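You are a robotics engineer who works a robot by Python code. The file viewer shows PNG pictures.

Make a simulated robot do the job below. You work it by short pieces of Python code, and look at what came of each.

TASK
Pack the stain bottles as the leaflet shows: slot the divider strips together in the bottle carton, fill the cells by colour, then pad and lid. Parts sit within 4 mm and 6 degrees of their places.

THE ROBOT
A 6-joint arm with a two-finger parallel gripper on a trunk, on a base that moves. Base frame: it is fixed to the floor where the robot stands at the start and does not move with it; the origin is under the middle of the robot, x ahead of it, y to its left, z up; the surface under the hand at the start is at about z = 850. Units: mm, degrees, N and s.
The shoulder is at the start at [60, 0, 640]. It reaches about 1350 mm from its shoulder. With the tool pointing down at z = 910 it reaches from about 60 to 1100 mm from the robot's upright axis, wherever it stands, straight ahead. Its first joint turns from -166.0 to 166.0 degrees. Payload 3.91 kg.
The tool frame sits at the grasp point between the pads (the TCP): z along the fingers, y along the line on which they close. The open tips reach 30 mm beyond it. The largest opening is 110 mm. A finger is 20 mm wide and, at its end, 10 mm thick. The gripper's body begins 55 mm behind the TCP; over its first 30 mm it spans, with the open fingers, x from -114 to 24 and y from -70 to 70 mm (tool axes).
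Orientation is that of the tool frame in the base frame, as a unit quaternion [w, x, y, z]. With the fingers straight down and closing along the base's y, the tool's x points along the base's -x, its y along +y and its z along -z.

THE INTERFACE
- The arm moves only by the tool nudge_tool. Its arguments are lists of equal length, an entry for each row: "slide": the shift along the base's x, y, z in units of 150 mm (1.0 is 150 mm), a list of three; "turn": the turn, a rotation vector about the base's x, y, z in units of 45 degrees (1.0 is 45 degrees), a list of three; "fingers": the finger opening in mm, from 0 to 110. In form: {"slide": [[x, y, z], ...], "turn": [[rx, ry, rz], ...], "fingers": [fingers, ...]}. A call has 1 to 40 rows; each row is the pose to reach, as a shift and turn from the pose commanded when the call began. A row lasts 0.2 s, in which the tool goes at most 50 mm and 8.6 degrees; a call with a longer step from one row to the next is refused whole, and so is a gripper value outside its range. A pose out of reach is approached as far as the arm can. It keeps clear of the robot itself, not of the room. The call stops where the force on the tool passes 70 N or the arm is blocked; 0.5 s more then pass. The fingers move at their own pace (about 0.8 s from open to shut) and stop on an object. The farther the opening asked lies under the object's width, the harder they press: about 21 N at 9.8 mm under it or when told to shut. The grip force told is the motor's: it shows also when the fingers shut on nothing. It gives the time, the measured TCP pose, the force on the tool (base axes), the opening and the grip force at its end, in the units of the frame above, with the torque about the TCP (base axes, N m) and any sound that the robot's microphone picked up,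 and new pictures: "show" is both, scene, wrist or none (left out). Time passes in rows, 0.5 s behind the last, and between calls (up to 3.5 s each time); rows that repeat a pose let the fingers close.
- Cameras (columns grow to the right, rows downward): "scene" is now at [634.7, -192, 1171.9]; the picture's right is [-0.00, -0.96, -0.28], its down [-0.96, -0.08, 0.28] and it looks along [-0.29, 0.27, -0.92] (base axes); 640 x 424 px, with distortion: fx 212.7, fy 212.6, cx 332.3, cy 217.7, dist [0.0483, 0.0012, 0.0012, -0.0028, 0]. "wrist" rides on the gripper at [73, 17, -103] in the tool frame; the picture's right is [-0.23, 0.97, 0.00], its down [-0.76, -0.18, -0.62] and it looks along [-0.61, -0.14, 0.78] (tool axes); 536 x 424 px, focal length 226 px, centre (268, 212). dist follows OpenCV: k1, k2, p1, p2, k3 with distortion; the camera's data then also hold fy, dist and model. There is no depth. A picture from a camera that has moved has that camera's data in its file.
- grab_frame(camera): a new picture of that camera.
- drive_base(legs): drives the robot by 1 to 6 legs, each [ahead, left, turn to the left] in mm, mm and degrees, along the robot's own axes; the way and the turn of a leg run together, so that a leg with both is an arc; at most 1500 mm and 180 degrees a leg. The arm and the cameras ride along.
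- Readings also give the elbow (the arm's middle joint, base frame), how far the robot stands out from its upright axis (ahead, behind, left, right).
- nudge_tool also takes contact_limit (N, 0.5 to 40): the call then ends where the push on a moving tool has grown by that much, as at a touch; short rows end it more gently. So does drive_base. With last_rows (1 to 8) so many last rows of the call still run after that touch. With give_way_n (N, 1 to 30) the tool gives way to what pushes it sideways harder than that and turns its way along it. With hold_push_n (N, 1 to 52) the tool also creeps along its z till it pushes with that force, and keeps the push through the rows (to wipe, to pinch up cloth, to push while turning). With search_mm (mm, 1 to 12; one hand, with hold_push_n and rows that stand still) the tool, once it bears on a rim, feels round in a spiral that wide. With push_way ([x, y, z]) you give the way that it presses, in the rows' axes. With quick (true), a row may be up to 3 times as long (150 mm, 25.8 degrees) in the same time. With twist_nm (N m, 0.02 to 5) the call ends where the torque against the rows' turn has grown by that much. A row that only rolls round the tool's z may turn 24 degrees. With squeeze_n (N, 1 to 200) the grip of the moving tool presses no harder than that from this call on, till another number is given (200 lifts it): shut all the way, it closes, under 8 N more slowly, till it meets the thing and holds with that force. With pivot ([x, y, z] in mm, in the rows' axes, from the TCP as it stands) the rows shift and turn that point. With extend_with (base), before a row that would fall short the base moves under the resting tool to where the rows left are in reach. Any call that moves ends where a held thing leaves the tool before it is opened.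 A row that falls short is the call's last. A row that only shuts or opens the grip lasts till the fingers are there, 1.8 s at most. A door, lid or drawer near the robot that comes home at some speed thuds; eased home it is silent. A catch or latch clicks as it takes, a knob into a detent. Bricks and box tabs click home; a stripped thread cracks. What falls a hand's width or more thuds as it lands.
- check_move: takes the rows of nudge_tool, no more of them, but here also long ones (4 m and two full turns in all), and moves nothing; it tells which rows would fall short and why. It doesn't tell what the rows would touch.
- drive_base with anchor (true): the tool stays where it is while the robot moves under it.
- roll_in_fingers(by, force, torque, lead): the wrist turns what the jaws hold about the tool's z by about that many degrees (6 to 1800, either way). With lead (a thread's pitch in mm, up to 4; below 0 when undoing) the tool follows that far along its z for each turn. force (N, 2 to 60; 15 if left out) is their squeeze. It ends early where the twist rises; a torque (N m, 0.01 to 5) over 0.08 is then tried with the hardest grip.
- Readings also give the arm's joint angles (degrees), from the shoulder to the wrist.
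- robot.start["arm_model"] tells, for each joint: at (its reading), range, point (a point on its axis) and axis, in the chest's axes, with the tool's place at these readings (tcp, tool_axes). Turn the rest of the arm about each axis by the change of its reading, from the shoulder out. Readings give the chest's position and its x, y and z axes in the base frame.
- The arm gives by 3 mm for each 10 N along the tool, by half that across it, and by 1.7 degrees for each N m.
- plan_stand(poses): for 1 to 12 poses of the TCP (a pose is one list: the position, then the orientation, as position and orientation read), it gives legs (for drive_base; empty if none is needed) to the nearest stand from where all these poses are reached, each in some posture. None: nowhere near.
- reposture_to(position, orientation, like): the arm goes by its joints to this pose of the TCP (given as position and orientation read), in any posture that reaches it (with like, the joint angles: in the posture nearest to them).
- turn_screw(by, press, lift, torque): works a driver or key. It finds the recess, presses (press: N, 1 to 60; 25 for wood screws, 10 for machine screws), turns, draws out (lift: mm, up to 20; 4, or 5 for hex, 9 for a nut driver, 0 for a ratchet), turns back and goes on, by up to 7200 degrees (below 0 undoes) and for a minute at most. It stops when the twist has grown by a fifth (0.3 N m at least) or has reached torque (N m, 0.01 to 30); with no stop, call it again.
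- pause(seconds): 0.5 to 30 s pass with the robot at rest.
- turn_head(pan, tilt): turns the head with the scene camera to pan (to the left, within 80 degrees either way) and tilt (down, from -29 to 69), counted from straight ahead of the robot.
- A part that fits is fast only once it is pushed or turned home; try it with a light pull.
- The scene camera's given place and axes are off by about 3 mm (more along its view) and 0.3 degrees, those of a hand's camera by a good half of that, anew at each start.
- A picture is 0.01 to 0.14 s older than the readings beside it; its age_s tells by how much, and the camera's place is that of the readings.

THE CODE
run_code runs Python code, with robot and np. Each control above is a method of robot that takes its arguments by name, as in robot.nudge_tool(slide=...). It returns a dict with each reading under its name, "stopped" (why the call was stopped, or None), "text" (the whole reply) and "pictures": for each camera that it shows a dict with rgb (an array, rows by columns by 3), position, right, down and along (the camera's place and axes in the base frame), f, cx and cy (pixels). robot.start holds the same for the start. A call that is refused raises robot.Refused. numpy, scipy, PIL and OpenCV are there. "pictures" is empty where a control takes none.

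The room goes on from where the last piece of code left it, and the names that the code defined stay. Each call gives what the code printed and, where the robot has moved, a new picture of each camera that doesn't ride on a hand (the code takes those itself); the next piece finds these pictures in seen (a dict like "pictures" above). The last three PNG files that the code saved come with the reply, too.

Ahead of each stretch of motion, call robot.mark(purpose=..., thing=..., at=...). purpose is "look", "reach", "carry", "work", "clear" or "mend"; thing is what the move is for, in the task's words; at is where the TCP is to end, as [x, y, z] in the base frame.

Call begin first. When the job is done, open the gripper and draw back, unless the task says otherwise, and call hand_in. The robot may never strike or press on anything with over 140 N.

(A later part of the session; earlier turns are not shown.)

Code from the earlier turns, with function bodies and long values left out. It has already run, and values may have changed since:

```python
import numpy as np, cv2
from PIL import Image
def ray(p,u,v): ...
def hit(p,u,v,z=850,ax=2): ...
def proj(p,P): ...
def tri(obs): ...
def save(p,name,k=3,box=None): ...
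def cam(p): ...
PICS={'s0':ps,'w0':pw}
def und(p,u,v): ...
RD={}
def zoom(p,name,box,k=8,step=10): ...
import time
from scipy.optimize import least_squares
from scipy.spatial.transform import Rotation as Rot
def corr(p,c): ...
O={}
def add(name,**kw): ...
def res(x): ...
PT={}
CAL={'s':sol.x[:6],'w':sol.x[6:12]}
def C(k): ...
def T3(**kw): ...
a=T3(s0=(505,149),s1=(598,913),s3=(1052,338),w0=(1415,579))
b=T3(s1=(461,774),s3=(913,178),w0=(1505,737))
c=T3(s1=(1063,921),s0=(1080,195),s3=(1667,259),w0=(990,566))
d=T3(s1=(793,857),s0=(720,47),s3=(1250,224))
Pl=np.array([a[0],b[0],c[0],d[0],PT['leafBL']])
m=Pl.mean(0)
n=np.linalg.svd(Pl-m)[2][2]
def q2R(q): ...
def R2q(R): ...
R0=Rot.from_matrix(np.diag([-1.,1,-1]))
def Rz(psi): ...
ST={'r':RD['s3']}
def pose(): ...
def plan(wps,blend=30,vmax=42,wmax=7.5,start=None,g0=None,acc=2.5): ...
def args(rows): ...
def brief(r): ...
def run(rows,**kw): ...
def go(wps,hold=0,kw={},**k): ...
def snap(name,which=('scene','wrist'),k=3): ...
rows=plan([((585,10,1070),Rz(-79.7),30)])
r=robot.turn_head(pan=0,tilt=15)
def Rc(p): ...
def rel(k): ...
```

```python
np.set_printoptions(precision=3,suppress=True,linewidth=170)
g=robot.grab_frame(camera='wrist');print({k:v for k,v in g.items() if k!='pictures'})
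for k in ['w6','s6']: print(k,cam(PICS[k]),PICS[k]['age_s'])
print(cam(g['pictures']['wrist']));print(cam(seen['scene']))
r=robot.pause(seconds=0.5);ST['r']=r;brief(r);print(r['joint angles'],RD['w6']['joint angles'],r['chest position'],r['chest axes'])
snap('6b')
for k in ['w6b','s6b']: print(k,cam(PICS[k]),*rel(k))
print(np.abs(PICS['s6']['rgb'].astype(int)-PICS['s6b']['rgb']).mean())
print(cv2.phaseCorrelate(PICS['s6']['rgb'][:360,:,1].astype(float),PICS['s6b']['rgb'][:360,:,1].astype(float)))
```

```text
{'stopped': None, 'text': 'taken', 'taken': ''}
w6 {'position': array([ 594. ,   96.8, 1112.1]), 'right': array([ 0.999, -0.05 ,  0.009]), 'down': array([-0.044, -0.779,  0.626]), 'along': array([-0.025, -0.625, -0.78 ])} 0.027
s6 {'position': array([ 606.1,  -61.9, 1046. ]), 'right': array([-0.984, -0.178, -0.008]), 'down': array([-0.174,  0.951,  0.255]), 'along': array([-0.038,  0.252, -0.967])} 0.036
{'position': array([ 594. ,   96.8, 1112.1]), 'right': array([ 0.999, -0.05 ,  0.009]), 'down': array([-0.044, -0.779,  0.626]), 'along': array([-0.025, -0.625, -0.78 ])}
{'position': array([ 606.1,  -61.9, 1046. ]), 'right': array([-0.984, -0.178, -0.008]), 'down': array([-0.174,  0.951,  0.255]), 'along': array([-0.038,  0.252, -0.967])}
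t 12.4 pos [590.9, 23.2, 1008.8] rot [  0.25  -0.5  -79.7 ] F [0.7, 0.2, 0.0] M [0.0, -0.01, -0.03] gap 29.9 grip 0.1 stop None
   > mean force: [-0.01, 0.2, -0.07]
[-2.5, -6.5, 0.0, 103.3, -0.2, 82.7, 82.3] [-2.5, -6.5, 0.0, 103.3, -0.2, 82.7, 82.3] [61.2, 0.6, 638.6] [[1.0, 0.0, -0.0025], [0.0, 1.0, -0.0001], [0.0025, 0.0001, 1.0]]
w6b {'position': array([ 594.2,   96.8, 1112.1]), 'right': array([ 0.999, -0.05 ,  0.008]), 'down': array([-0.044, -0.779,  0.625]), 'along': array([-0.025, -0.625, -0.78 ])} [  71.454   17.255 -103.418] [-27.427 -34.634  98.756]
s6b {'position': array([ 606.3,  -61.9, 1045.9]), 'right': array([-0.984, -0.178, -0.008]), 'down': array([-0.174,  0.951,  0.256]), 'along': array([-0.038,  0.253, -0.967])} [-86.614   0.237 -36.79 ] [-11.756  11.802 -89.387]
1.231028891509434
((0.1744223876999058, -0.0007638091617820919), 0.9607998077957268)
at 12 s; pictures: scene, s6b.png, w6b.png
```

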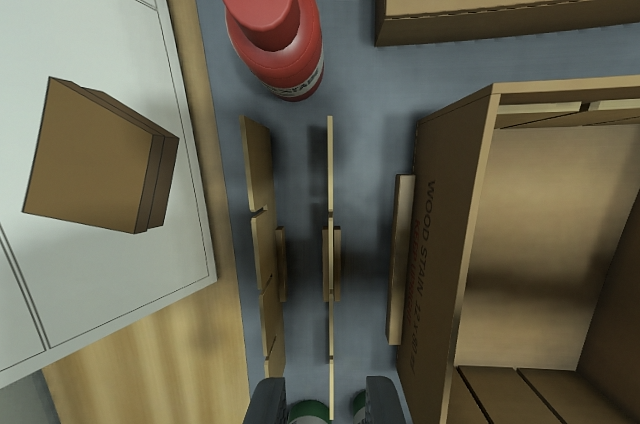

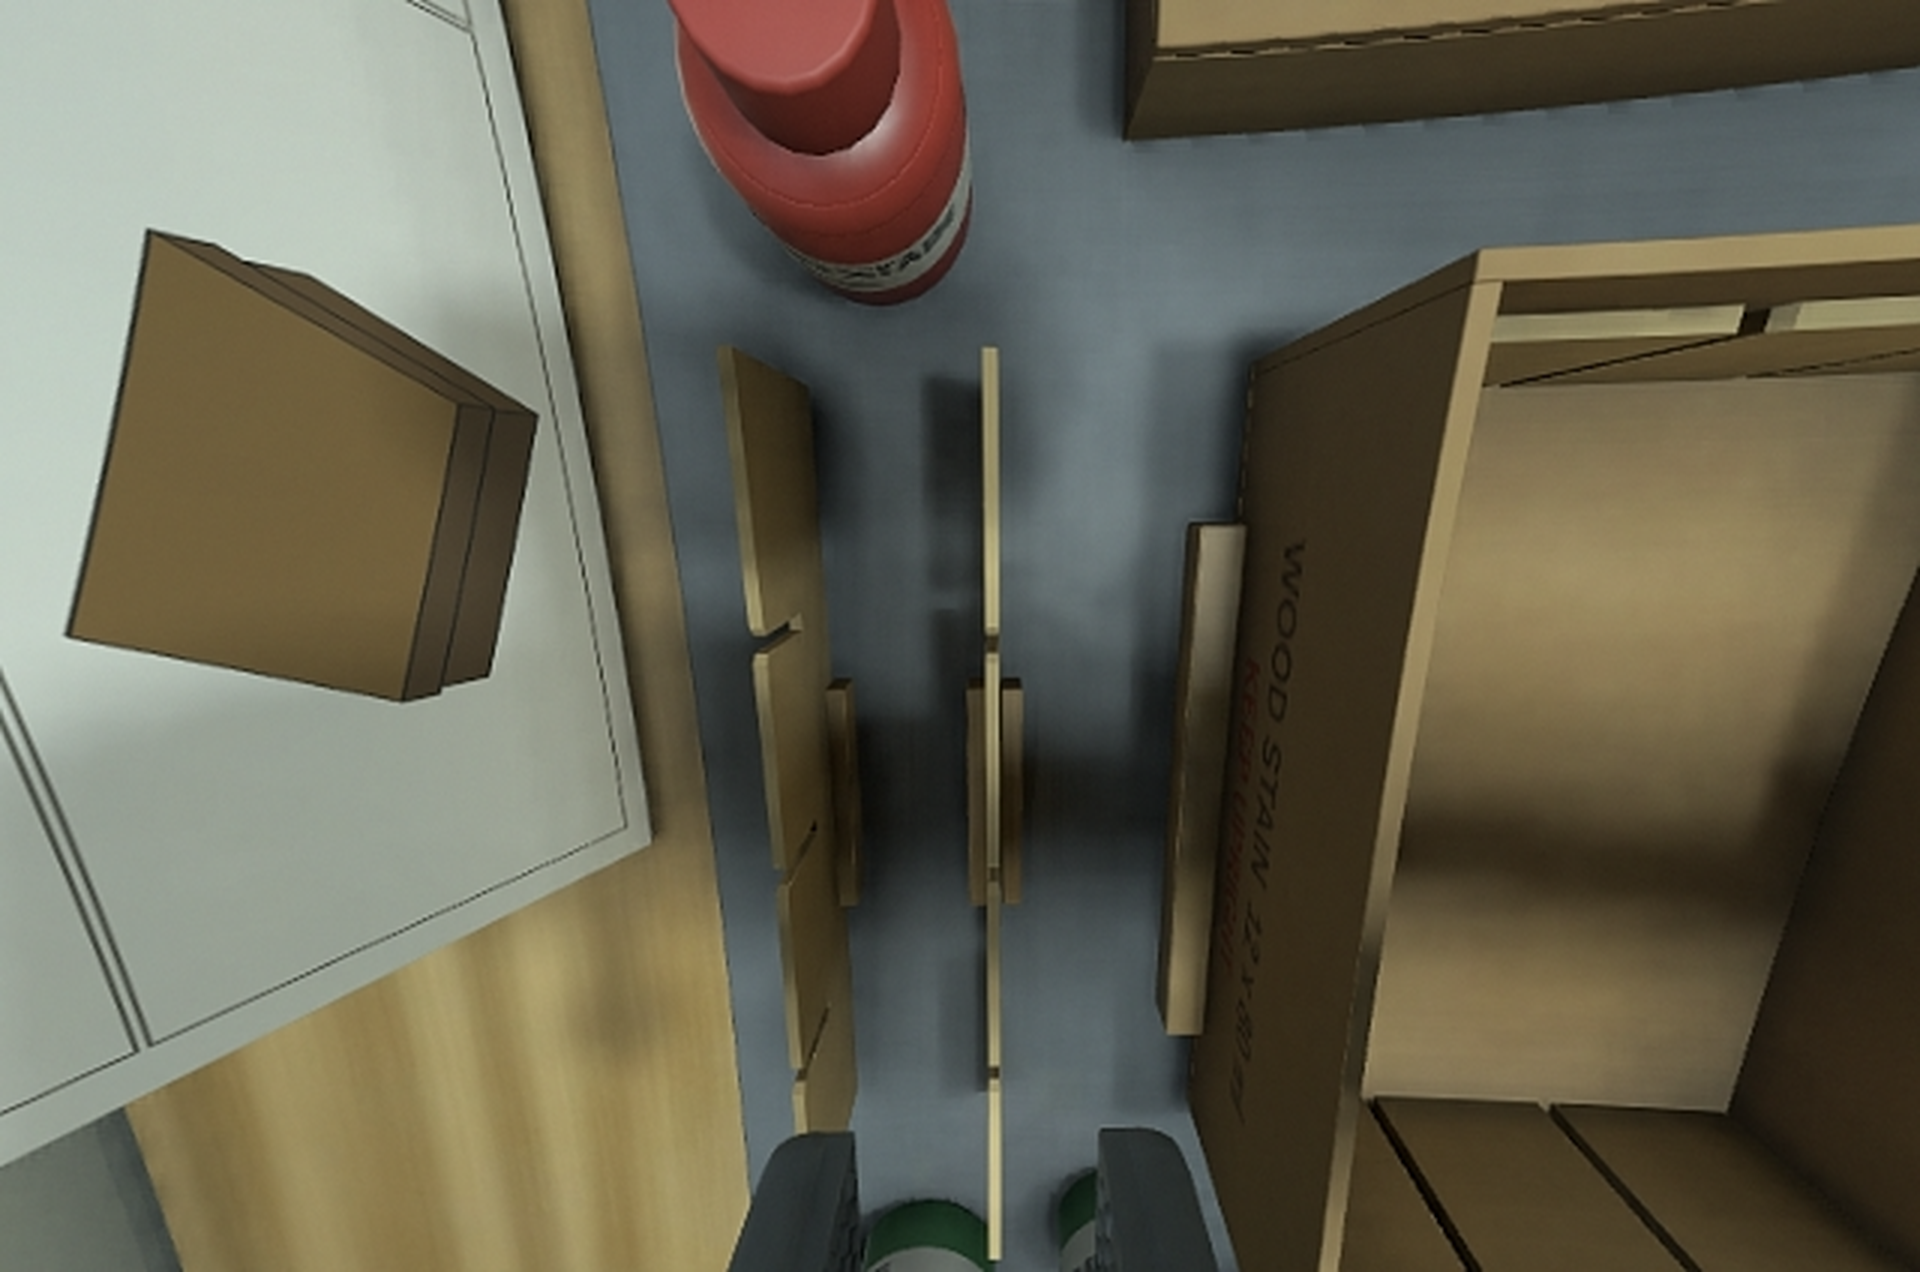

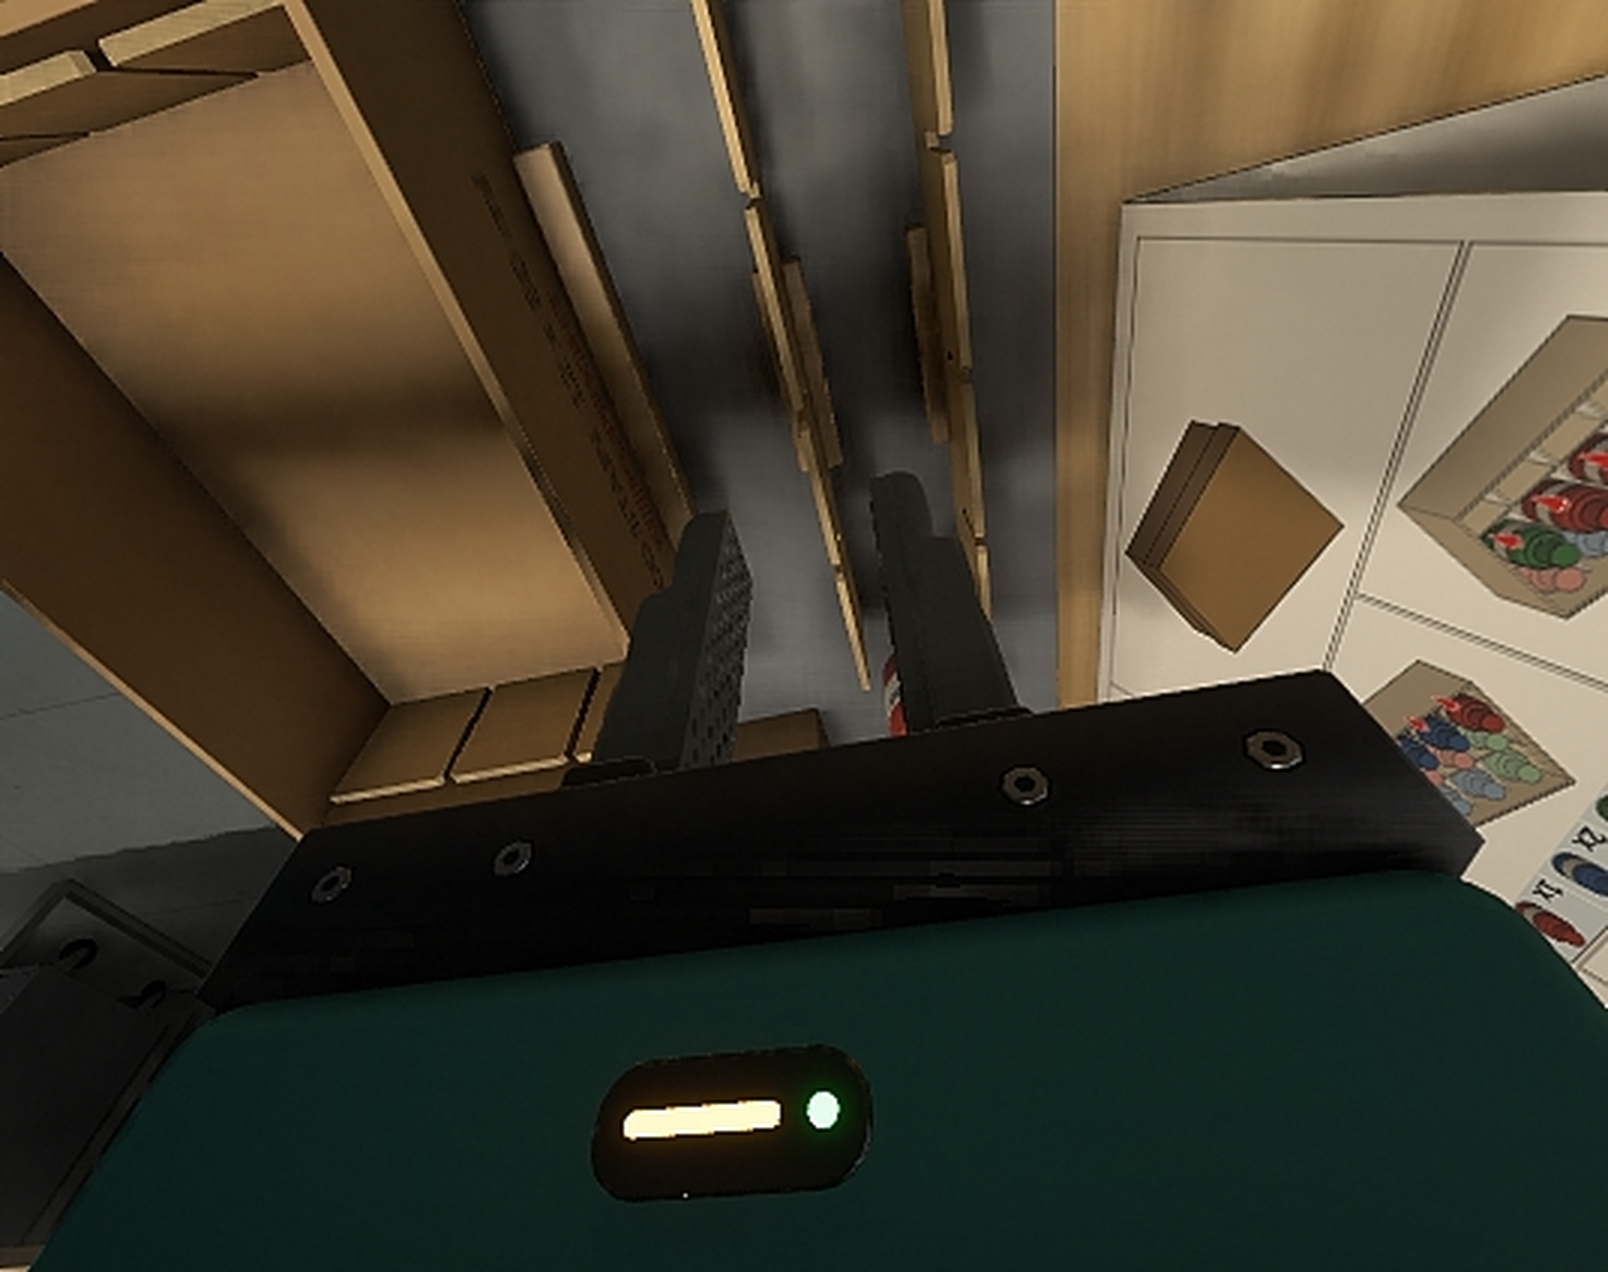

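```python
add('leafBL',s4=(312,335),s5=(574,705),w5=(1238,168),s6=(651,844),w6=(1123,203))
add('C3L',s4=(849,314),s5=(907,251),w5=(914,620))
add('C3R',s4=(1322,211))
add('C2L',s4=(874,420),s5=(1002,326),w5=(856,603))
add('C2R',s4=(1324,328))
add('C1L',s4=(895,518),s5=(1092,398),w5=(793,579))
add('C1R',s4=(1327,433))
add('padFL',s4=(894,718),s5=(1236,595),w5=(643,473))
add('padFR',s4=(1397,616))
add('padNR',s4=(1420,940),w5=(315,698))
add('padNL',s4=(975,1017),s5=(1561,810),w5=(273,356))
add('holeL',s4=(1046,855),s5=(1501,591),w5=(463,514))
add('holeR',s4=(1289,809),s5=(1777,290),w5=(455,672))
add('lidFL',s4=(832,605),s5=(1093,541),w5=(763,479),s6=(1155,48))
add('lidFLb',s4=(849,592),w5=(765,456),s6=(1124,141))
add('lidFR',s4=(1420,477))
add('lidNL',s4=(931,959),s5=(1463,790),w5=(359,351))
add('lidNLb',w5=(394,330))
add('lidNR',s4=(1442,869),w5=(378,724))
add('cFR',s4=(695,745),s5=(1112,745),w5=(709,398),s6=(1478,250))
add('cFRb',s4=(769,682),s5=(1081,678),s6=(1250,366))
add('cFL',s4=(9,872),s5=(743,1224))
add('cNL',s4=(245,1230))
add('cNR',s4=(810,1117),s5=(1508,1009),w5=(194,203))
add('L1R',s4=(666,558),w5=(869,418),s6=(990,348),w6=(868,689))
add('L1Rb',s4=(719,546))
add('L2R',s4=(620,425),s5=(817,542),w5=(974,452),s6=(725,347))
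add('L1s3',s4=(520,583),s5=(851,745),w5=(928,281),s6=(992,644),w6=(839,568))
add('L1s2',s4=(373,609),s5=(779,855),w5=(1008,112),s6=(993,875),w6=(801,419))
add('L1s1',s4=(220,636),s5=(708,959),s6=(994,1073),w6=(748,200))
add('L2s3',s4=(465,453),s5=(740,673),w5=(1037,330),s6=(758,644),w6=(982,541))
add('L2s2',s4=(308,477),s5=(664,792),w5=(1128,176),s6=(782,876),w6=(967,374))
add('L2s1',s4=(141,503),s5=(592,902),s6=(798,1073),w6=(948,143))
add('L1L',s4=(46,665),s5=(637,1063),s6=(995,1259))
add('L2L',s5=(523,1010))
add('tabNR',s4=(1483,897))
add('matFR',s4=(1428,172))
add('slotLF',s0=(592,811),s3=(1001,862),s4=(191,959),s5=(887,1219),w6=(92,56))
add('slotLN',s0=(626,901),s3=(1013,949),s4=(253,1068))
add('slotRF',w5=(570,311),s6=(1755,318),w6=(571,761))
add('slotRN',w5=(414,249),w6=(447,781))
add('flNL',s0=(722,918),s3=(1080,992),s4=(430,1052),s5=(1083,1183),s6=(1728,1112))
add('flNR',w5=(332,162),w6=(390,704))
names=[n for n in O if len(O[n])>1 and n not in('redcap','tabFL')]
views=sorted({k for n in names for k,_,_ in O[n]})
X0=np.array([tri([(C(k),u,v) for k,u,v in O[n]])[0] for n in names])
nv=len(views)
def res(x):
    cs={'s':x[:6],'w':x[6:12]};dv=x[12:12+6*nv].reshape(-1,6);X=x[12+6*nv:].reshape(-1,3);r=[]
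    PC={k:corr(PICS[k],cs[k[0]]+dv[i]) for i,k in enumerate(views)}
    for k in views:
        idx=[(j,u,v) for j,n in enumerate(names) for kk,u,v in O[n] if kk==k]
        a=np.array(idx); r+=list(((proj(PC[k],X[a[:,0].astype(int)])-a[:,1:])/0.35).ravel())
    r+=list(x[:6]/[2,2,3.5,.3,.3,.3])+list(x[6:12]/[1.2,1.2,2,.2,.2,.2])+list((dv/[.6,.6,.6,.1,.1,.1]).ravel())
    return np.array(r)
sol=least_squares(res,np.r_[CAL['s'],CAL['w'],np.zeros(6*nv),X0.ravel()],loss='soft_l1')
np.set_printoptions(precision=2,suppress=True,linewidth=160)
CAL={'s':sol.x[:6],'w':sol.x[6:12]};print(CAL)
DV={k:sol.x[12+6*i:18+6*i] for i,k in enumerate(views)}
for k in views: print(k,DV[k])
def C(k): return corr(PICS[k],CAL[k[0]]+DV.get(k,0))
for n,P in zip(names,sol.x[12+6*nv:].reshape(-1,3)):
    PT[n]=P; e=[(np.abs(proj(C(k),P)-[u,v]).max().round(1),k) for k,u,v in O[n]]; print(n,P,max(e))
```

```text
{'s': array([ 1.68, -3.43, -0.43, -0.13,  0.21,  0.23]), 'w': array([ 0.78, -0.46, -1.74,  0.01, -0.04,  0.  ])}
s0 [-0.09  0.47  0.21  0.04  0.01 -0.01]
s1 [-0.25  0.29  0.34  0.05 -0.01  0.06]
s2 [ 0.2  -0.26 -0.22 -0.02  0.02  0.  ]
s3 [-0.17  0.29  0.06 -0.02  0.01 -0.01]
s4 [ 0.24 -0.1  -0.06 -0.02 -0.03  0.01]
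s5 [ 0.48 -0.46  0.02 -0.06 -0.07 -0.  ]
s6 [-0.2  -0.42 -0.39  0.02  0.11 -0.01]
w0 [ 0.28  1.29 -0.27 -0.05 -0.01 -0.05]
w5 [ 0.25 -0.4   0.11 -0.01 -0.    0.06]
w6 [-0.38 -0.38  0.01  0.07  0.   -0.  ]
leafBL [697.15  66.09 856.06] (np.float64(1.0), 's0')
C3L [ 698.58 -167.49  911.85] (np.float64(0.9), 'w0')
C3R [ 727.73 -329.97  913.4 ] (np.float64(0.5), 'w0')
C2L [ 663.2  -173.9   912.51] (np.float64(0.6), 'w5')
C2R [ 692.71 -336.52  913.03] (np.float64(0.2), 's0')
C1L [ 628.01 -180.29  912.32] (np.float64(0.5), 'w0')
C1R [ 657.34 -343.06  912.91] (np.float64(0.4), 's0')
padFL [ 538.81 -173.58  899.13] (np.float64(0.3), 's5')
padFR [ 584.82 -389.31  898.56] (np.float64(0.2), 's2')
padNR [ 425.29 -423.86  898.79] (np.float64(0.5), 'w5')
padNL [ 379.74 -207.93  899.95] (np.float64(0.2), 's4')
holeL [ 469.73 -242.88  898.28] (np.float64(0.5), 'w0')
holeR [ 493.65 -354.87  897.92] (np.float64(0.3), 's2')
lidFL [ 589.81 -148.67  894.99] (np.float64(1.0), 's5')
lidFLb [ 589.7  -148.53  862.7 ] (np.float64(0.6), 'w5')
lidFR [ 641.12 -386.89  901.88] (np.float64(0.5), 's2')
lidNL [ 410.63 -186.93  896.8 ] (np.float64(0.6), 'w5')
lidNR [ 462.25 -429.58  896.21] (np.float64(1.8), 'w0')
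cFR [ 546.4  -107.13  944.44] (np.float64(0.8), 's3')
cFRb [ 546.05 -106.5   863.88] (np.float64(1.2), 's5')
cFL [503.65 127.46 945.83] (np.float64(0.3), 's3')
cNL [331.24  97.45 945.09] (np.float64(0.5), 's0')
cNR [ 375.32 -138.54  945.87] (np.float64(0.5), 's5')
L1R [611.59 -90.22 912.1 ] (np.float64(0.9), 'w0')
L1Rb [611.13 -90.34 863.6 ] (np.float64(0.4), 'w0')
L2R [660.69 -80.93 911.9 ] (np.float64(2.3), 'w5')
L2Rb [660.62 -81.39 865.55] (np.float64(0.2), 's3')
L1s3 [601.05 -32.71 910.52] (np.float64(1.6), 's5')
L1s2 [590.96  22.54 911.6 ] (np.float64(0.5), 'w6')
L1s1 [580.72  78.62 911.56] (np.float64(0.5), 's3')
L2s3 [650.24 -24.12 910.96] (np.float64(0.7), 'w0')
L2s2 [640.07  32.22 910.56] (np.float64(1.2), 'w0')
L2s1 [629.8   87.75 911.67] (np.float64(1.6), 'w0')
L1L [570.02 136.64 912.92] (np.float64(0.4), 's4')
L2L [618.7  153.73 906.16] (np.float64(0.8), 's0')
tabNR [ 414.06 -490.09  849.82] (np.float64(0.4), 'w0')
matFR [ 757.48 -394.    859.21] (np.float64(1.2), 'w0')
matFL [600.8  457.66 868.47] (np.float64(0.0), 's3')
blkR [551.86 -65.14 874.66] (np.float64(0.2), 's2')
slotLF [446.98 112.33 924.7 ] (np.float64(1.0), 's5')
slotLN [393.7   99.09 927.4 ] (np.float64(0.3), 's0')
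slotRF [ 487.65 -112.28  923.82] (np.float64(0.7), 'w5')
slotRN [ 430.91 -123.56  922.9 ] (np.float64(0.2), 'w6')
flNL [337.2   89.15 868.97] (np.float64(0.4), 's5')
flNR [ 373.7  -132.56  863.2 ] (np.float64(0.3), 'w6')
at 12 s; pictures: none, as the robot has not moved
```

```python
src=r'''
from scipy import ndimage as ndi
def frame(x,y,z,yaw,lean=0,pitch=0):
    # local axes: a = across (away from robot), b = along (to the left), c = up
    R=Rot.from_euler('ZYX',[yaw,lean,pitch],degrees=True).as_matrix(); return np.array([x,y,z]),R
def box_edges(lo,hi,which='TBV'):
    (x0,y0,z0),(x1,y1,z1)=lo,hi;c=[(x0,y0),(x1,y0),(x1,y1),(x0,y1)];E=[]
    for i in range(4):
        a,b=c[i],c[(i+1)%4]
        if 'T' in which:E.append([(*a,z1),(*b,z1)])
        if 'B' in which:E.append([(*a,z0),(*b,z0)])
        if 'V' in which:E.append([(*a,z0),(*a,z1)])
    return E
def m_carton(P):
    W,L,t,zt,zm,zf,zl,tl,p,sw=[P[k] for k in 'cW cL ct czt zm czf czl ctl pitch sw'.split()]
    F=frame(P['cx'],P['cy'],0,P['cyaw']);w,l=W/2,L/2
    E=box_edges((-w,-l,zm),(w,l,zt))+box_edges((-w+t,-l+t,zf),(w-t,l-t,zt),'T')
    li=l-t-tl
    for s in(-1,1): E.append([(s*(w-t),-li,zf),(s*(w-t),li,zf)])
    B=[((-w,-l,zm),(-w+t,l,zt)),((w-t,-l,zm),(w,l,zt)),((-w,-l,zm),(w,-l+t,zt)),((-w,l-t,zm),(w,l,zt)),((-w,-l,zm),(w,l,zf))]
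    for s in(-1,1):
        for a0,a1 in[(-w+t,-p/2-sw/2),(-p/2+sw/2,p/2-sw/2),(p/2+sw/2,w-t)]:
            y0,y1=sorted([s*li,s*(l-t)]);B.append(((a0,y0,zf),(a1,y1,zl)))
            E+=[[(a0+3,s*li,zl),(a1-3,s*li,zl)],[(a0+3,s*(l-t),zl),(a1-3,s*(l-t),zl)],[(a0,s*li,zf),(a1,s*li,zf)]]
        for a in(-p/2-sw/2,-p/2+sw/2,p/2-sw/2,p/2+sw/2): E.append([(a,s*li,zf),(a,s*li,zl-4)])
    B+=[((w,-72,zm),(w+10,72,zm+12)),((-50,-l-10,zm),(50,-l,zm+12)),((-w-10,-72,zm),(-w,72,zm+12)),((-50,l,zm),(50,l+10,zm+12))]
    return F,E,B
def m_long(n,holder=True):
    def f(P):
        l,t,h,p,sw=P['Ll']/2,P['st']/2,P['sh'],P['pitchL'],P['sw']/2
        F=frame(P[n+'x'],P[n+'y'],P.get(n+'z',P['zm']+h),P[n+'yaw'],P.get(n+'lean',0),P.get(n+'pit',0));E=[];B=[((-t,-l,-h),(t,l,-h/2))]
        E+=box_edges((-t,-l,-h),(t,l,0),'BV')+[[(-t,s*l,0),(t,s*l,0)] for s in(-1,1)]
        for b0,b1 in[(-l,-p-sw),(-p+sw,-sw),(sw,p-sw),(p+sw,l)]:
            B.append(((-t,b0,-h/2),(t,b1,0)));E+=[[(s*t,b0+2,0),(s*t,b1-2,0)] for s in(-1,1)]
        for b in(-p-sw,-p+sw,-sw,sw,p-sw,p+sw): E+=[[(s*t,b,-4),(s*t,b,-h/2)] for s in(-1,1)]
        if holder:B+=[((-9,-36,-h),(-t-.01,36,-h+14)),((t+.01,-36,-h),(9,36,-h+14))]
        return F,E,B
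    return f
def m_cross(n,holder=True):
    def f(P):
        l,t,h=P['Cl']/2,P['st']/2,P['sh']
        F=frame(P[n+'x'],P[n+'y'],P.get(n+'z',P['zm']+h),P[n+'yaw'],P.get(n+'lean',0),P.get(n+'pit',0))
        E=box_edges((-t,-l,-h),(t,l,0),'TV' if holder else 'TVB');B=[((-t,-l,-h),(t,l,0))]
        if holder:B+=[((-9,-26,-h),(-t-.01,26,-h+14)),((t+.01,-26,-h),(9,26,-h+14))]
        return F,E,B
    return f
def m_lid(P):
    w,l=P['lW']/2,P['lL']/2;F=frame(P['lx'],P['ly'],P.get('lz',P['zm']+P['lh']),P['lyaw'],P.get('llean',0),P.get('lpit',0));lo,hi=(-w,-l,-P['lh']),(w,l,0)
    return F,box_edges(lo,hi),[(lo,hi)]
def m_pad(P):
    w,l=P['pW']/2,P['pL']/2;F=frame(P['px'],P['py'],P['pz'],P['pyaw'],P.get('plean',0),P.get('ppit',0));lo,hi=(-w,-l,-P['pt']),(w,l,0)
    return F,box_edges(lo,hi,'T'),[(lo,hi)]
def m_block(x,y,r,z0,z1):
    return lambda P:(frame(x,y,0,0),[],[((-r,-r,z0),(r,r,z1))])
def world(m,P):
    (o,R),E,B=m(P);return np.array(E,float).reshape(-1,2,3)@R.T+o
def occluded(o,X,boxes,eps=.15):
    oc=np.zeros(len(X),bool)
    for (c,R),lo,hi in boxes:
        a=(o-c)@R;d=(X-c)@R-a;lo=np.array(lo)+eps;hi=np.array(hi)-eps
        with np.errstate(all='ignore'): t0=(lo-a)/d;t1=(hi-a)/d
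        tn=np.minimum(t0,t1).max(1);tf=np.maximum(t0,t1).min(1);oc|=(tn<tf)&(tn<1)&(tf>0)
    return oc
WMASK=np.array([(0,424),(40,340),(62,328),(100,272),(442,219),(500,279),(536,325),(536,424)],np.float32)
def finger_boxes(k):
    r=RD[k];F=(np.array(r['position'],float),q2R(r['orientation']).as_matrix());g=r['finger_gap']/2
    out=[]
    for s in(-1,1):
        y=sorted([s*(g-1.5),s*(g+12)]);out.append((F,(-12.5,y[0],-60),(12.5,y[1],32.5)))
        y=sorted([s*(g-1.5),s*(g+19)]);out.append((F,(-13,y[0],-60),(13,y[1],6)))
    return out
def measure(k,models,P,rng=2.0,step=5,thr=5,sep=1.9):
    p=C(k);img=p['rgb'].astype(float);H,W=img.shape[:2];boxes=finger_boxes(k)
    for m in models.values():
        F,E,B=m(P);boxes+=[(F,lo,hi) for lo,hi in B]
    S=[];dense=[]
    for name,m in models.items():
        E=world(m,P)
        for i,(a,b) in enumerate(E):
            t=np.linspace(0,1,60);X=a+t[:,None]*(b-a);fr=(X-p['position'])@p['along']>15
            if fr.sum()<2: continue
            uv=proj(p,X[fr]);ins=(uv[:,0]>-50)&(uv[:,0]<W+50)&(uv[:,1]>-50)&(uv[:,1]<H+50)
            if ins.sum()<2: continue
            tt=t[fr][ins];uv=uv[ins];s=np.r_[0,np.cumsum(np.linalg.norm(np.diff(uv,axis=0),axis=1))]
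            if s[-1]<3: continue
            for arr,ss in((dense,np.arange(0,s[-1],.7)),(S,np.linspace(min(3,s[-1]/2),s[-1]-min(3,s[-1]/2),max(1,int(s[-1]/step))))):
                for q in np.interp(ss,s,tt): arr.append((name,i,q,a+q*(b-a),b-a))
    if not S: return []
    def vis(A):
        X=np.array([s[3] for s in A]);uv=proj(p,X);ok=~occluded(p['position'],X,boxes)&(uv[:,0]>4)&(uv[:,0]<W-5)&(uv[:,1]>4)&(uv[:,1]<H-5)
        if k[0]=='w': ok&=np.array([cv2.pointPolygonTest(WMASK,(float(u),float(v)),False)<0 for u,v in uv])
        return [a for a,o in zip(A,ok) if o],uv[ok]
    S,uv=vis(S);D,duv=vis(dense)
    if not S: return []
    from scipy.spatial import cKDTree
    tree=cKDTree(duv);X=np.array([s[3] for s in S]);T=np.array([s[4]/np.linalg.norm(s[4]) for s in S])
    tg=proj(p,X+.1*T)-uv;tg/=np.linalg.norm(tg,axis=1)[:,None];nr=tg[:,::-1]*[1,-1]
    off=np.arange(-rng-1,rng+1.01,.125);al=np.array([-1.5,-.5,.5,1.5])
    Q=uv[:,None,None]+off[None,:,None,None]*nr[:,None,None]+al[None,None,:,None]*tg[:,None,None]
    prof=np.stack([ndi.map_coordinates(img[...,c],[Q[...,1],Q[...,0]],order=3,mode='nearest') for c in range(3)],-1).mean(2)
    G=np.linalg.norm(prof[:,8:]-prof[:,:-8],axis=2)/1.73;o2=off[4:-4];out=[]
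    for j,s in enumerate(S):
        if any(D[q][:2]!=s[:2] for q in tree.query_ball_point(uv[j],sep)): continue
        g=G[j];pk=[i for i in range(1,len(g)-1) if g[i]>=g[i-1] and g[i]>g[i+1] and g[i]>thr and g[i]>.4*g.max()]
        if not pk: continue
        i=min(pk,key=lambda i:abs(o2[i]));d=o2[i]+.125*.5*(g[i-1]-g[i+1])/(g[i-1]-2*g[i]+g[i+1])
        out.append((s[0],s[1],s[2],*(uv[j]+d*nr[j]),*nr[j],g[i]))
    return out
def efit(vm,P,free,cal=False,dv=True,rngs=(2,1.3,1),sig=.3,prior={},quiet=False,dvs=(.6,.6,.6,.1,.1,.1),**mk):
    ks=list(vm);P=dict(P);P0=dict(P)
    for rng in rngs:
        M={}
        for k in ks:
            ob=measure(k,vm[k],P,rng,**mk);M[k]={}
            for n in {o[0] for o in ob}:
                A=np.array([o[1:] for o in ob if o[0]==n]);cnt=np.bincount(A[:,0].astype(int))[A[:,0].astype(int)]
                M[k][n]=(A,np.minimum(1,np.sqrt(8/cnt))*np.minimum(1,A[:,6]/15))
        x0=np.r_[[P[f] for f in free],np.r_[CAL['s'],CAL['w']] if cal else [],np.ravel([DV.get(k,np.zeros(6)) for k in ks]) if dv else []]
        nf=len(free);nc=12 if cal else 0
        def rs(x,det=False):
            Q=dict(P);Q.update(zip(free,x[:nf]));cs={'s':x[nf:nf+6],'w':x[nf+6:nf+12]} if cal else CAL;r=[];cache={};dd={}
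            for i,k in enumerate(ks):
                d=x[nf+nc+6*i:nf+nc+6*i+6] if dv else DV.get(k,np.zeros(6));p=corr(PICS[k],cs[k[0]]+d)
                for n,(A,w) in M[k].items():
                    m=vm[k][n]
                    if m not in cache:cache[m]=world(m,Q)
                    E=cache[m][A[:,0].astype(int)];X=E[:,0]+A[:,1:2]*(E[:,1]-E[:,0])
                    e=((proj(p,X)-A[:,2:4])*A[:,4:6]).sum(1);r.append(e*w/sig);dd[k,n]=e
                if dv:r.append(d/dvs)
            if cal:r+=[cs['s']/[2,2,3.5,.3,.3,.3],cs['w']/[1.2,1.2,2,.2,.2,.2]]
            r.append([(Q[f]-P0[f])/prior.get(f,5.) for f in free])
            return dd if det else np.concatenate(r)
        sol=least_squares(rs,x0,loss='soft_l1',max_nfev=15);x=sol.x;P.update(zip(free,x[:nf]))
        if cal:CAL['s']=x[nf:nf+6];CAL['w']=x[nf+6:nf+12]
        if dv:
            for i,k in enumerate(ks):DV[k]=x[nf+nc+6*i:nf+nc+6*i+6]
    sd=np.sqrt(np.diag(np.linalg.pinv(sol.jac.T@sol.jac)))
    if not quiet:
        print(', '.join('%s %.2f(%.2f)'%(f,P[f],s) for f,s in zip(free,sd)))
        if cal:print('CAL',CAL,sd[nf:nf+12])
        dd=rs(x,True)
        for k in ks:print(k,DV.get(k),{n:(len(e),round(float(np.sqrt((e**2).mean())),2)) for (kk,n),e in dd.items() if kk==k})
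    return P
def overlay(k,models,P,name,z=3,box=None):
    p=C(k);H,W=p['rgb'].shape[:2];box=box or(0,0,W,H)
    im=np.array(Image.fromarray(p['rgb']).crop(box).resize(((box[2]-box[0])*z,(box[3]-box[1])*z),Image.BICUBIC));boxes=finger_boxes(k)
    for m in models.values():
        F,E,B=m(P);boxes+=[(F,lo,hi) for lo,hi in B]
    for m in models.values():
        for a,b in world(m,P):
            X=a+np.linspace(0,1,max(3,int(np.linalg.norm(b-a)/2)))[:,None]*(b-a);X=X[((X-p['position'])@p['along']>15)]
            if len(X)==0:continue
            X=X[~occluded(p['position'],X,boxes)]
            for u,v in (proj(p,X)+.5-box[:2])*z-.5:
                if abs(u)<1e4 and abs(v)<1e4:cv2.circle(im,(int(round(u)),int(round(v))),1,(255,0,255),-1)
    Image.fromarray(im).save(name)
'''
exec(src)
P=dict(cx=439.2,cy=-5.2,cyaw=10.4,cW=174.5,cL=239,ct=3,czt=945,zm=863,czf=866,czl=923,ctl=3.5,pitch=56.6,sw=3.8,
 Ll=230.5,st=3,sh=48.5,pitchL=56.6,L1x=590.9,L1y=23,L1yaw=10.4,L2x=640,L2y=32.2,L2yaw=10.4,Cl=165.4,
 C1x=642.7,C1y=-261.7,C1yaw=10.3,C2x=678,C2y=-255.2,C2yaw=10.3,C3x=713.2,C3y=-248.7,C3yaw=10.3,
 lW=183.3,lL=246,lh=33,lx=525.8,ly=-288.2,lyaw=12.05,pW=163,pL=220.6,px=482.2,py=-298.7,pz=899,pyaw=12.1,pt=3)
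for n in['L1','L2','C1','C2','C3']:P[n+'lean']=0
MOD=dict(carton=m_carton,L1=m_long('L1'),L2=m_long('L2'),C1=m_cross('C1'),C2=m_cross('C2'),C3=m_cross('C3'),lid=m_lid,pad=m_pad,red=m_block(648,-126,22,863,937))
vm={k:dict(MOD) for k in ['s0','s1','s2','s3','s4','s5','s6','w0','w5','w6']}
RD['s1']=RD['s2']
t0=time.time()
P=efit(vm,P,[k for k in P if k!='pt'],cal=True)
print(time.time()-t0)
overlay('s6',MOD,P,'o1.png');overlay('w6',MOD,P,'o2.png');overlay('s4',MOD,P,'o3.png')
```

```text
cx 439.08(0.82), cy -5.04(0.72), cyaw 10.29(0.09), cW 175.21(0.49), cL 239.82(0.67), ct 3.79(0.03), czt 944.73(0.96), zm 863.09(1.14), czf 867.21(1.13), czl 924.74(1.00), ctl 3.99(0.03), pitch 56.84(0.18), sw 4.00(0.07), Ll 230.01(0.67), st 2.94(0.02), sh 49.52(0.21), pitchL 56.91(0.18), L1x 591.09(0.55), L1y 22.54(0.68), L1yaw 10.30(0.09), L2x 640.15(0.51), L2y 31.56(0.68), L2yaw 10.30(0.09), Cl 165.85(0.50), C1x 642.81(0.49), C1y -262.09(0.61), C1yaw 10.32(0.10), C2x 678.18(0.48), C2y -255.71(0.55), C2yaw 10.33(0.10), C3x 713.54(0.49), C3y -249.19(0.53), C3yaw 10.32(0.10), lW 183.77(0.53), lL 249.07(0.69), lh 33.25(0.16), lx 526.26(0.66), ly -289.37(0.65), lyaw 12.13(0.09), pW 163.21(0.47), pL 220.43(0.62), px 482.35(0.74), py -298.52(0.70), pz 899.78(1.07), pyaw 12.09(0.10), L1lean 0.14(0.10), L2lean 0.00(0.08), C1lean -0.32(0.40), C2lean -0.17(0.22), C3lean -0.29(0.36)
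CAL {'s': array([ 1.75, -3.2 , -0.47, -0.05,  0.22,  0.24]), 'w': array([ 1.26, -1.12, -2.02, -0.16, -0.11, -0.02])} [0.48 0.47 0.67 0.05 0.05 0.09 0.67 0.84 0.75 0.07 0.09 0.09]
s0 [ 0.    0.23  0.07  0.01  0.01 -0.02] {'lid': (134, 0.21), 'pad': (136, 0.14), 'L2': (60, 0.14), 'L1': (26, 0.17), 'C1': (73, 0.13), 'carton': (200, 0.33), 'C3': (102, 0.08), 'C2': (88, 0.14)}
s1 [ 0.23  0.26 -0.07  0.06 -0.06 -0.03] {'C3': (57, 0.1), 'C2': (78, 0.12), 'L2': (62, 0.15), 'C1': (44, 0.17)}
s2 [ 0.15 -0.05 -0.08 -0.    0.01  0.06] {'lid': (53, 0.28), 'pad': (98, 0.11), 'L2': (58, 0.15), 'L1': (65, 0.29), 'C1': (66, 0.17), 'carton': (237, 0.15), 'C2': (58, 0.11)}
s3 [-0.3   0.17  0.28 -0.04  0.04 -0.04] {'lid': (75, 0.23), 'pad': (38, 0.12), 'L2': (40, 0.24), 'L1': (38, 0.34), 'C1': (14, 0.19), 'carton': (223, 0.25), 'C3': (19, 0.13), 'C2': (16, 0.16)}
s4 [ 0.07  0.03 -0.05  0.    0.02  0.03] {'lid': (105, 0.19), 'pad': (104, 0.1), 'L2': (96, 0.17), 'L1': (36, 0.13), 'C1': (52, 0.14), 'carton': (389, 0.19), 'C3': (66, 0.11), 'C2': (60, 0.19)}
s5 [ 0.11 -0.23  0.06  0.02  0.01 -0.  ] {'lid': (84, 0.15), 'pad': (109, 0.06), 'L2': (81, 0.17), 'L1': (35, 0.07), 'C1': (62, 0.05), 'carton': (281, 0.16), 'C3': (36, 0.04), 'C2': (50, 0.07)}
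s6 [-0.16 -1.12 -0.21 -0.06 -0.01  0.03] {'carton': (390, 0.21), 'lid': (92, 0.18), 'L2': (128, 0.2), 'L1': (51, 0.18)}
w0 [ 0.22  0.46  0.32 -0.09 -0.01 -0.04] {'lid': (75, 0.2), 'pad': (84, 0.04), 'L2': (30, 0.09), 'L1': (87, 0.07), 'C1': (1, 0.51), 'carton': (135, 0.15), 'C3': (3, 0.1), 'C2': (1, 0.6)}
w5 [ 0.21 -0.69 -0.1  -0.02  0.04  0.05] {'lid': (80, 0.12), 'pad': (60, 0.1), 'L2': (68, 0.08), 'L1': (63, 0.16), 'C1': (1, 0.09), 'carton': (214, 0.14), 'C2': (1, 0.02)}
w6 [-0.19 -0.12 -0.36  0.06 -0.05 -0.01] {'carton': (272, 0.16), 'lid': (7, 0.09), 'L2': (74, 0.18), 'L1': (101, 0.2)}
40.657119035720825
at 12 s; pictures: o1.png, o2.png, o3.png
```

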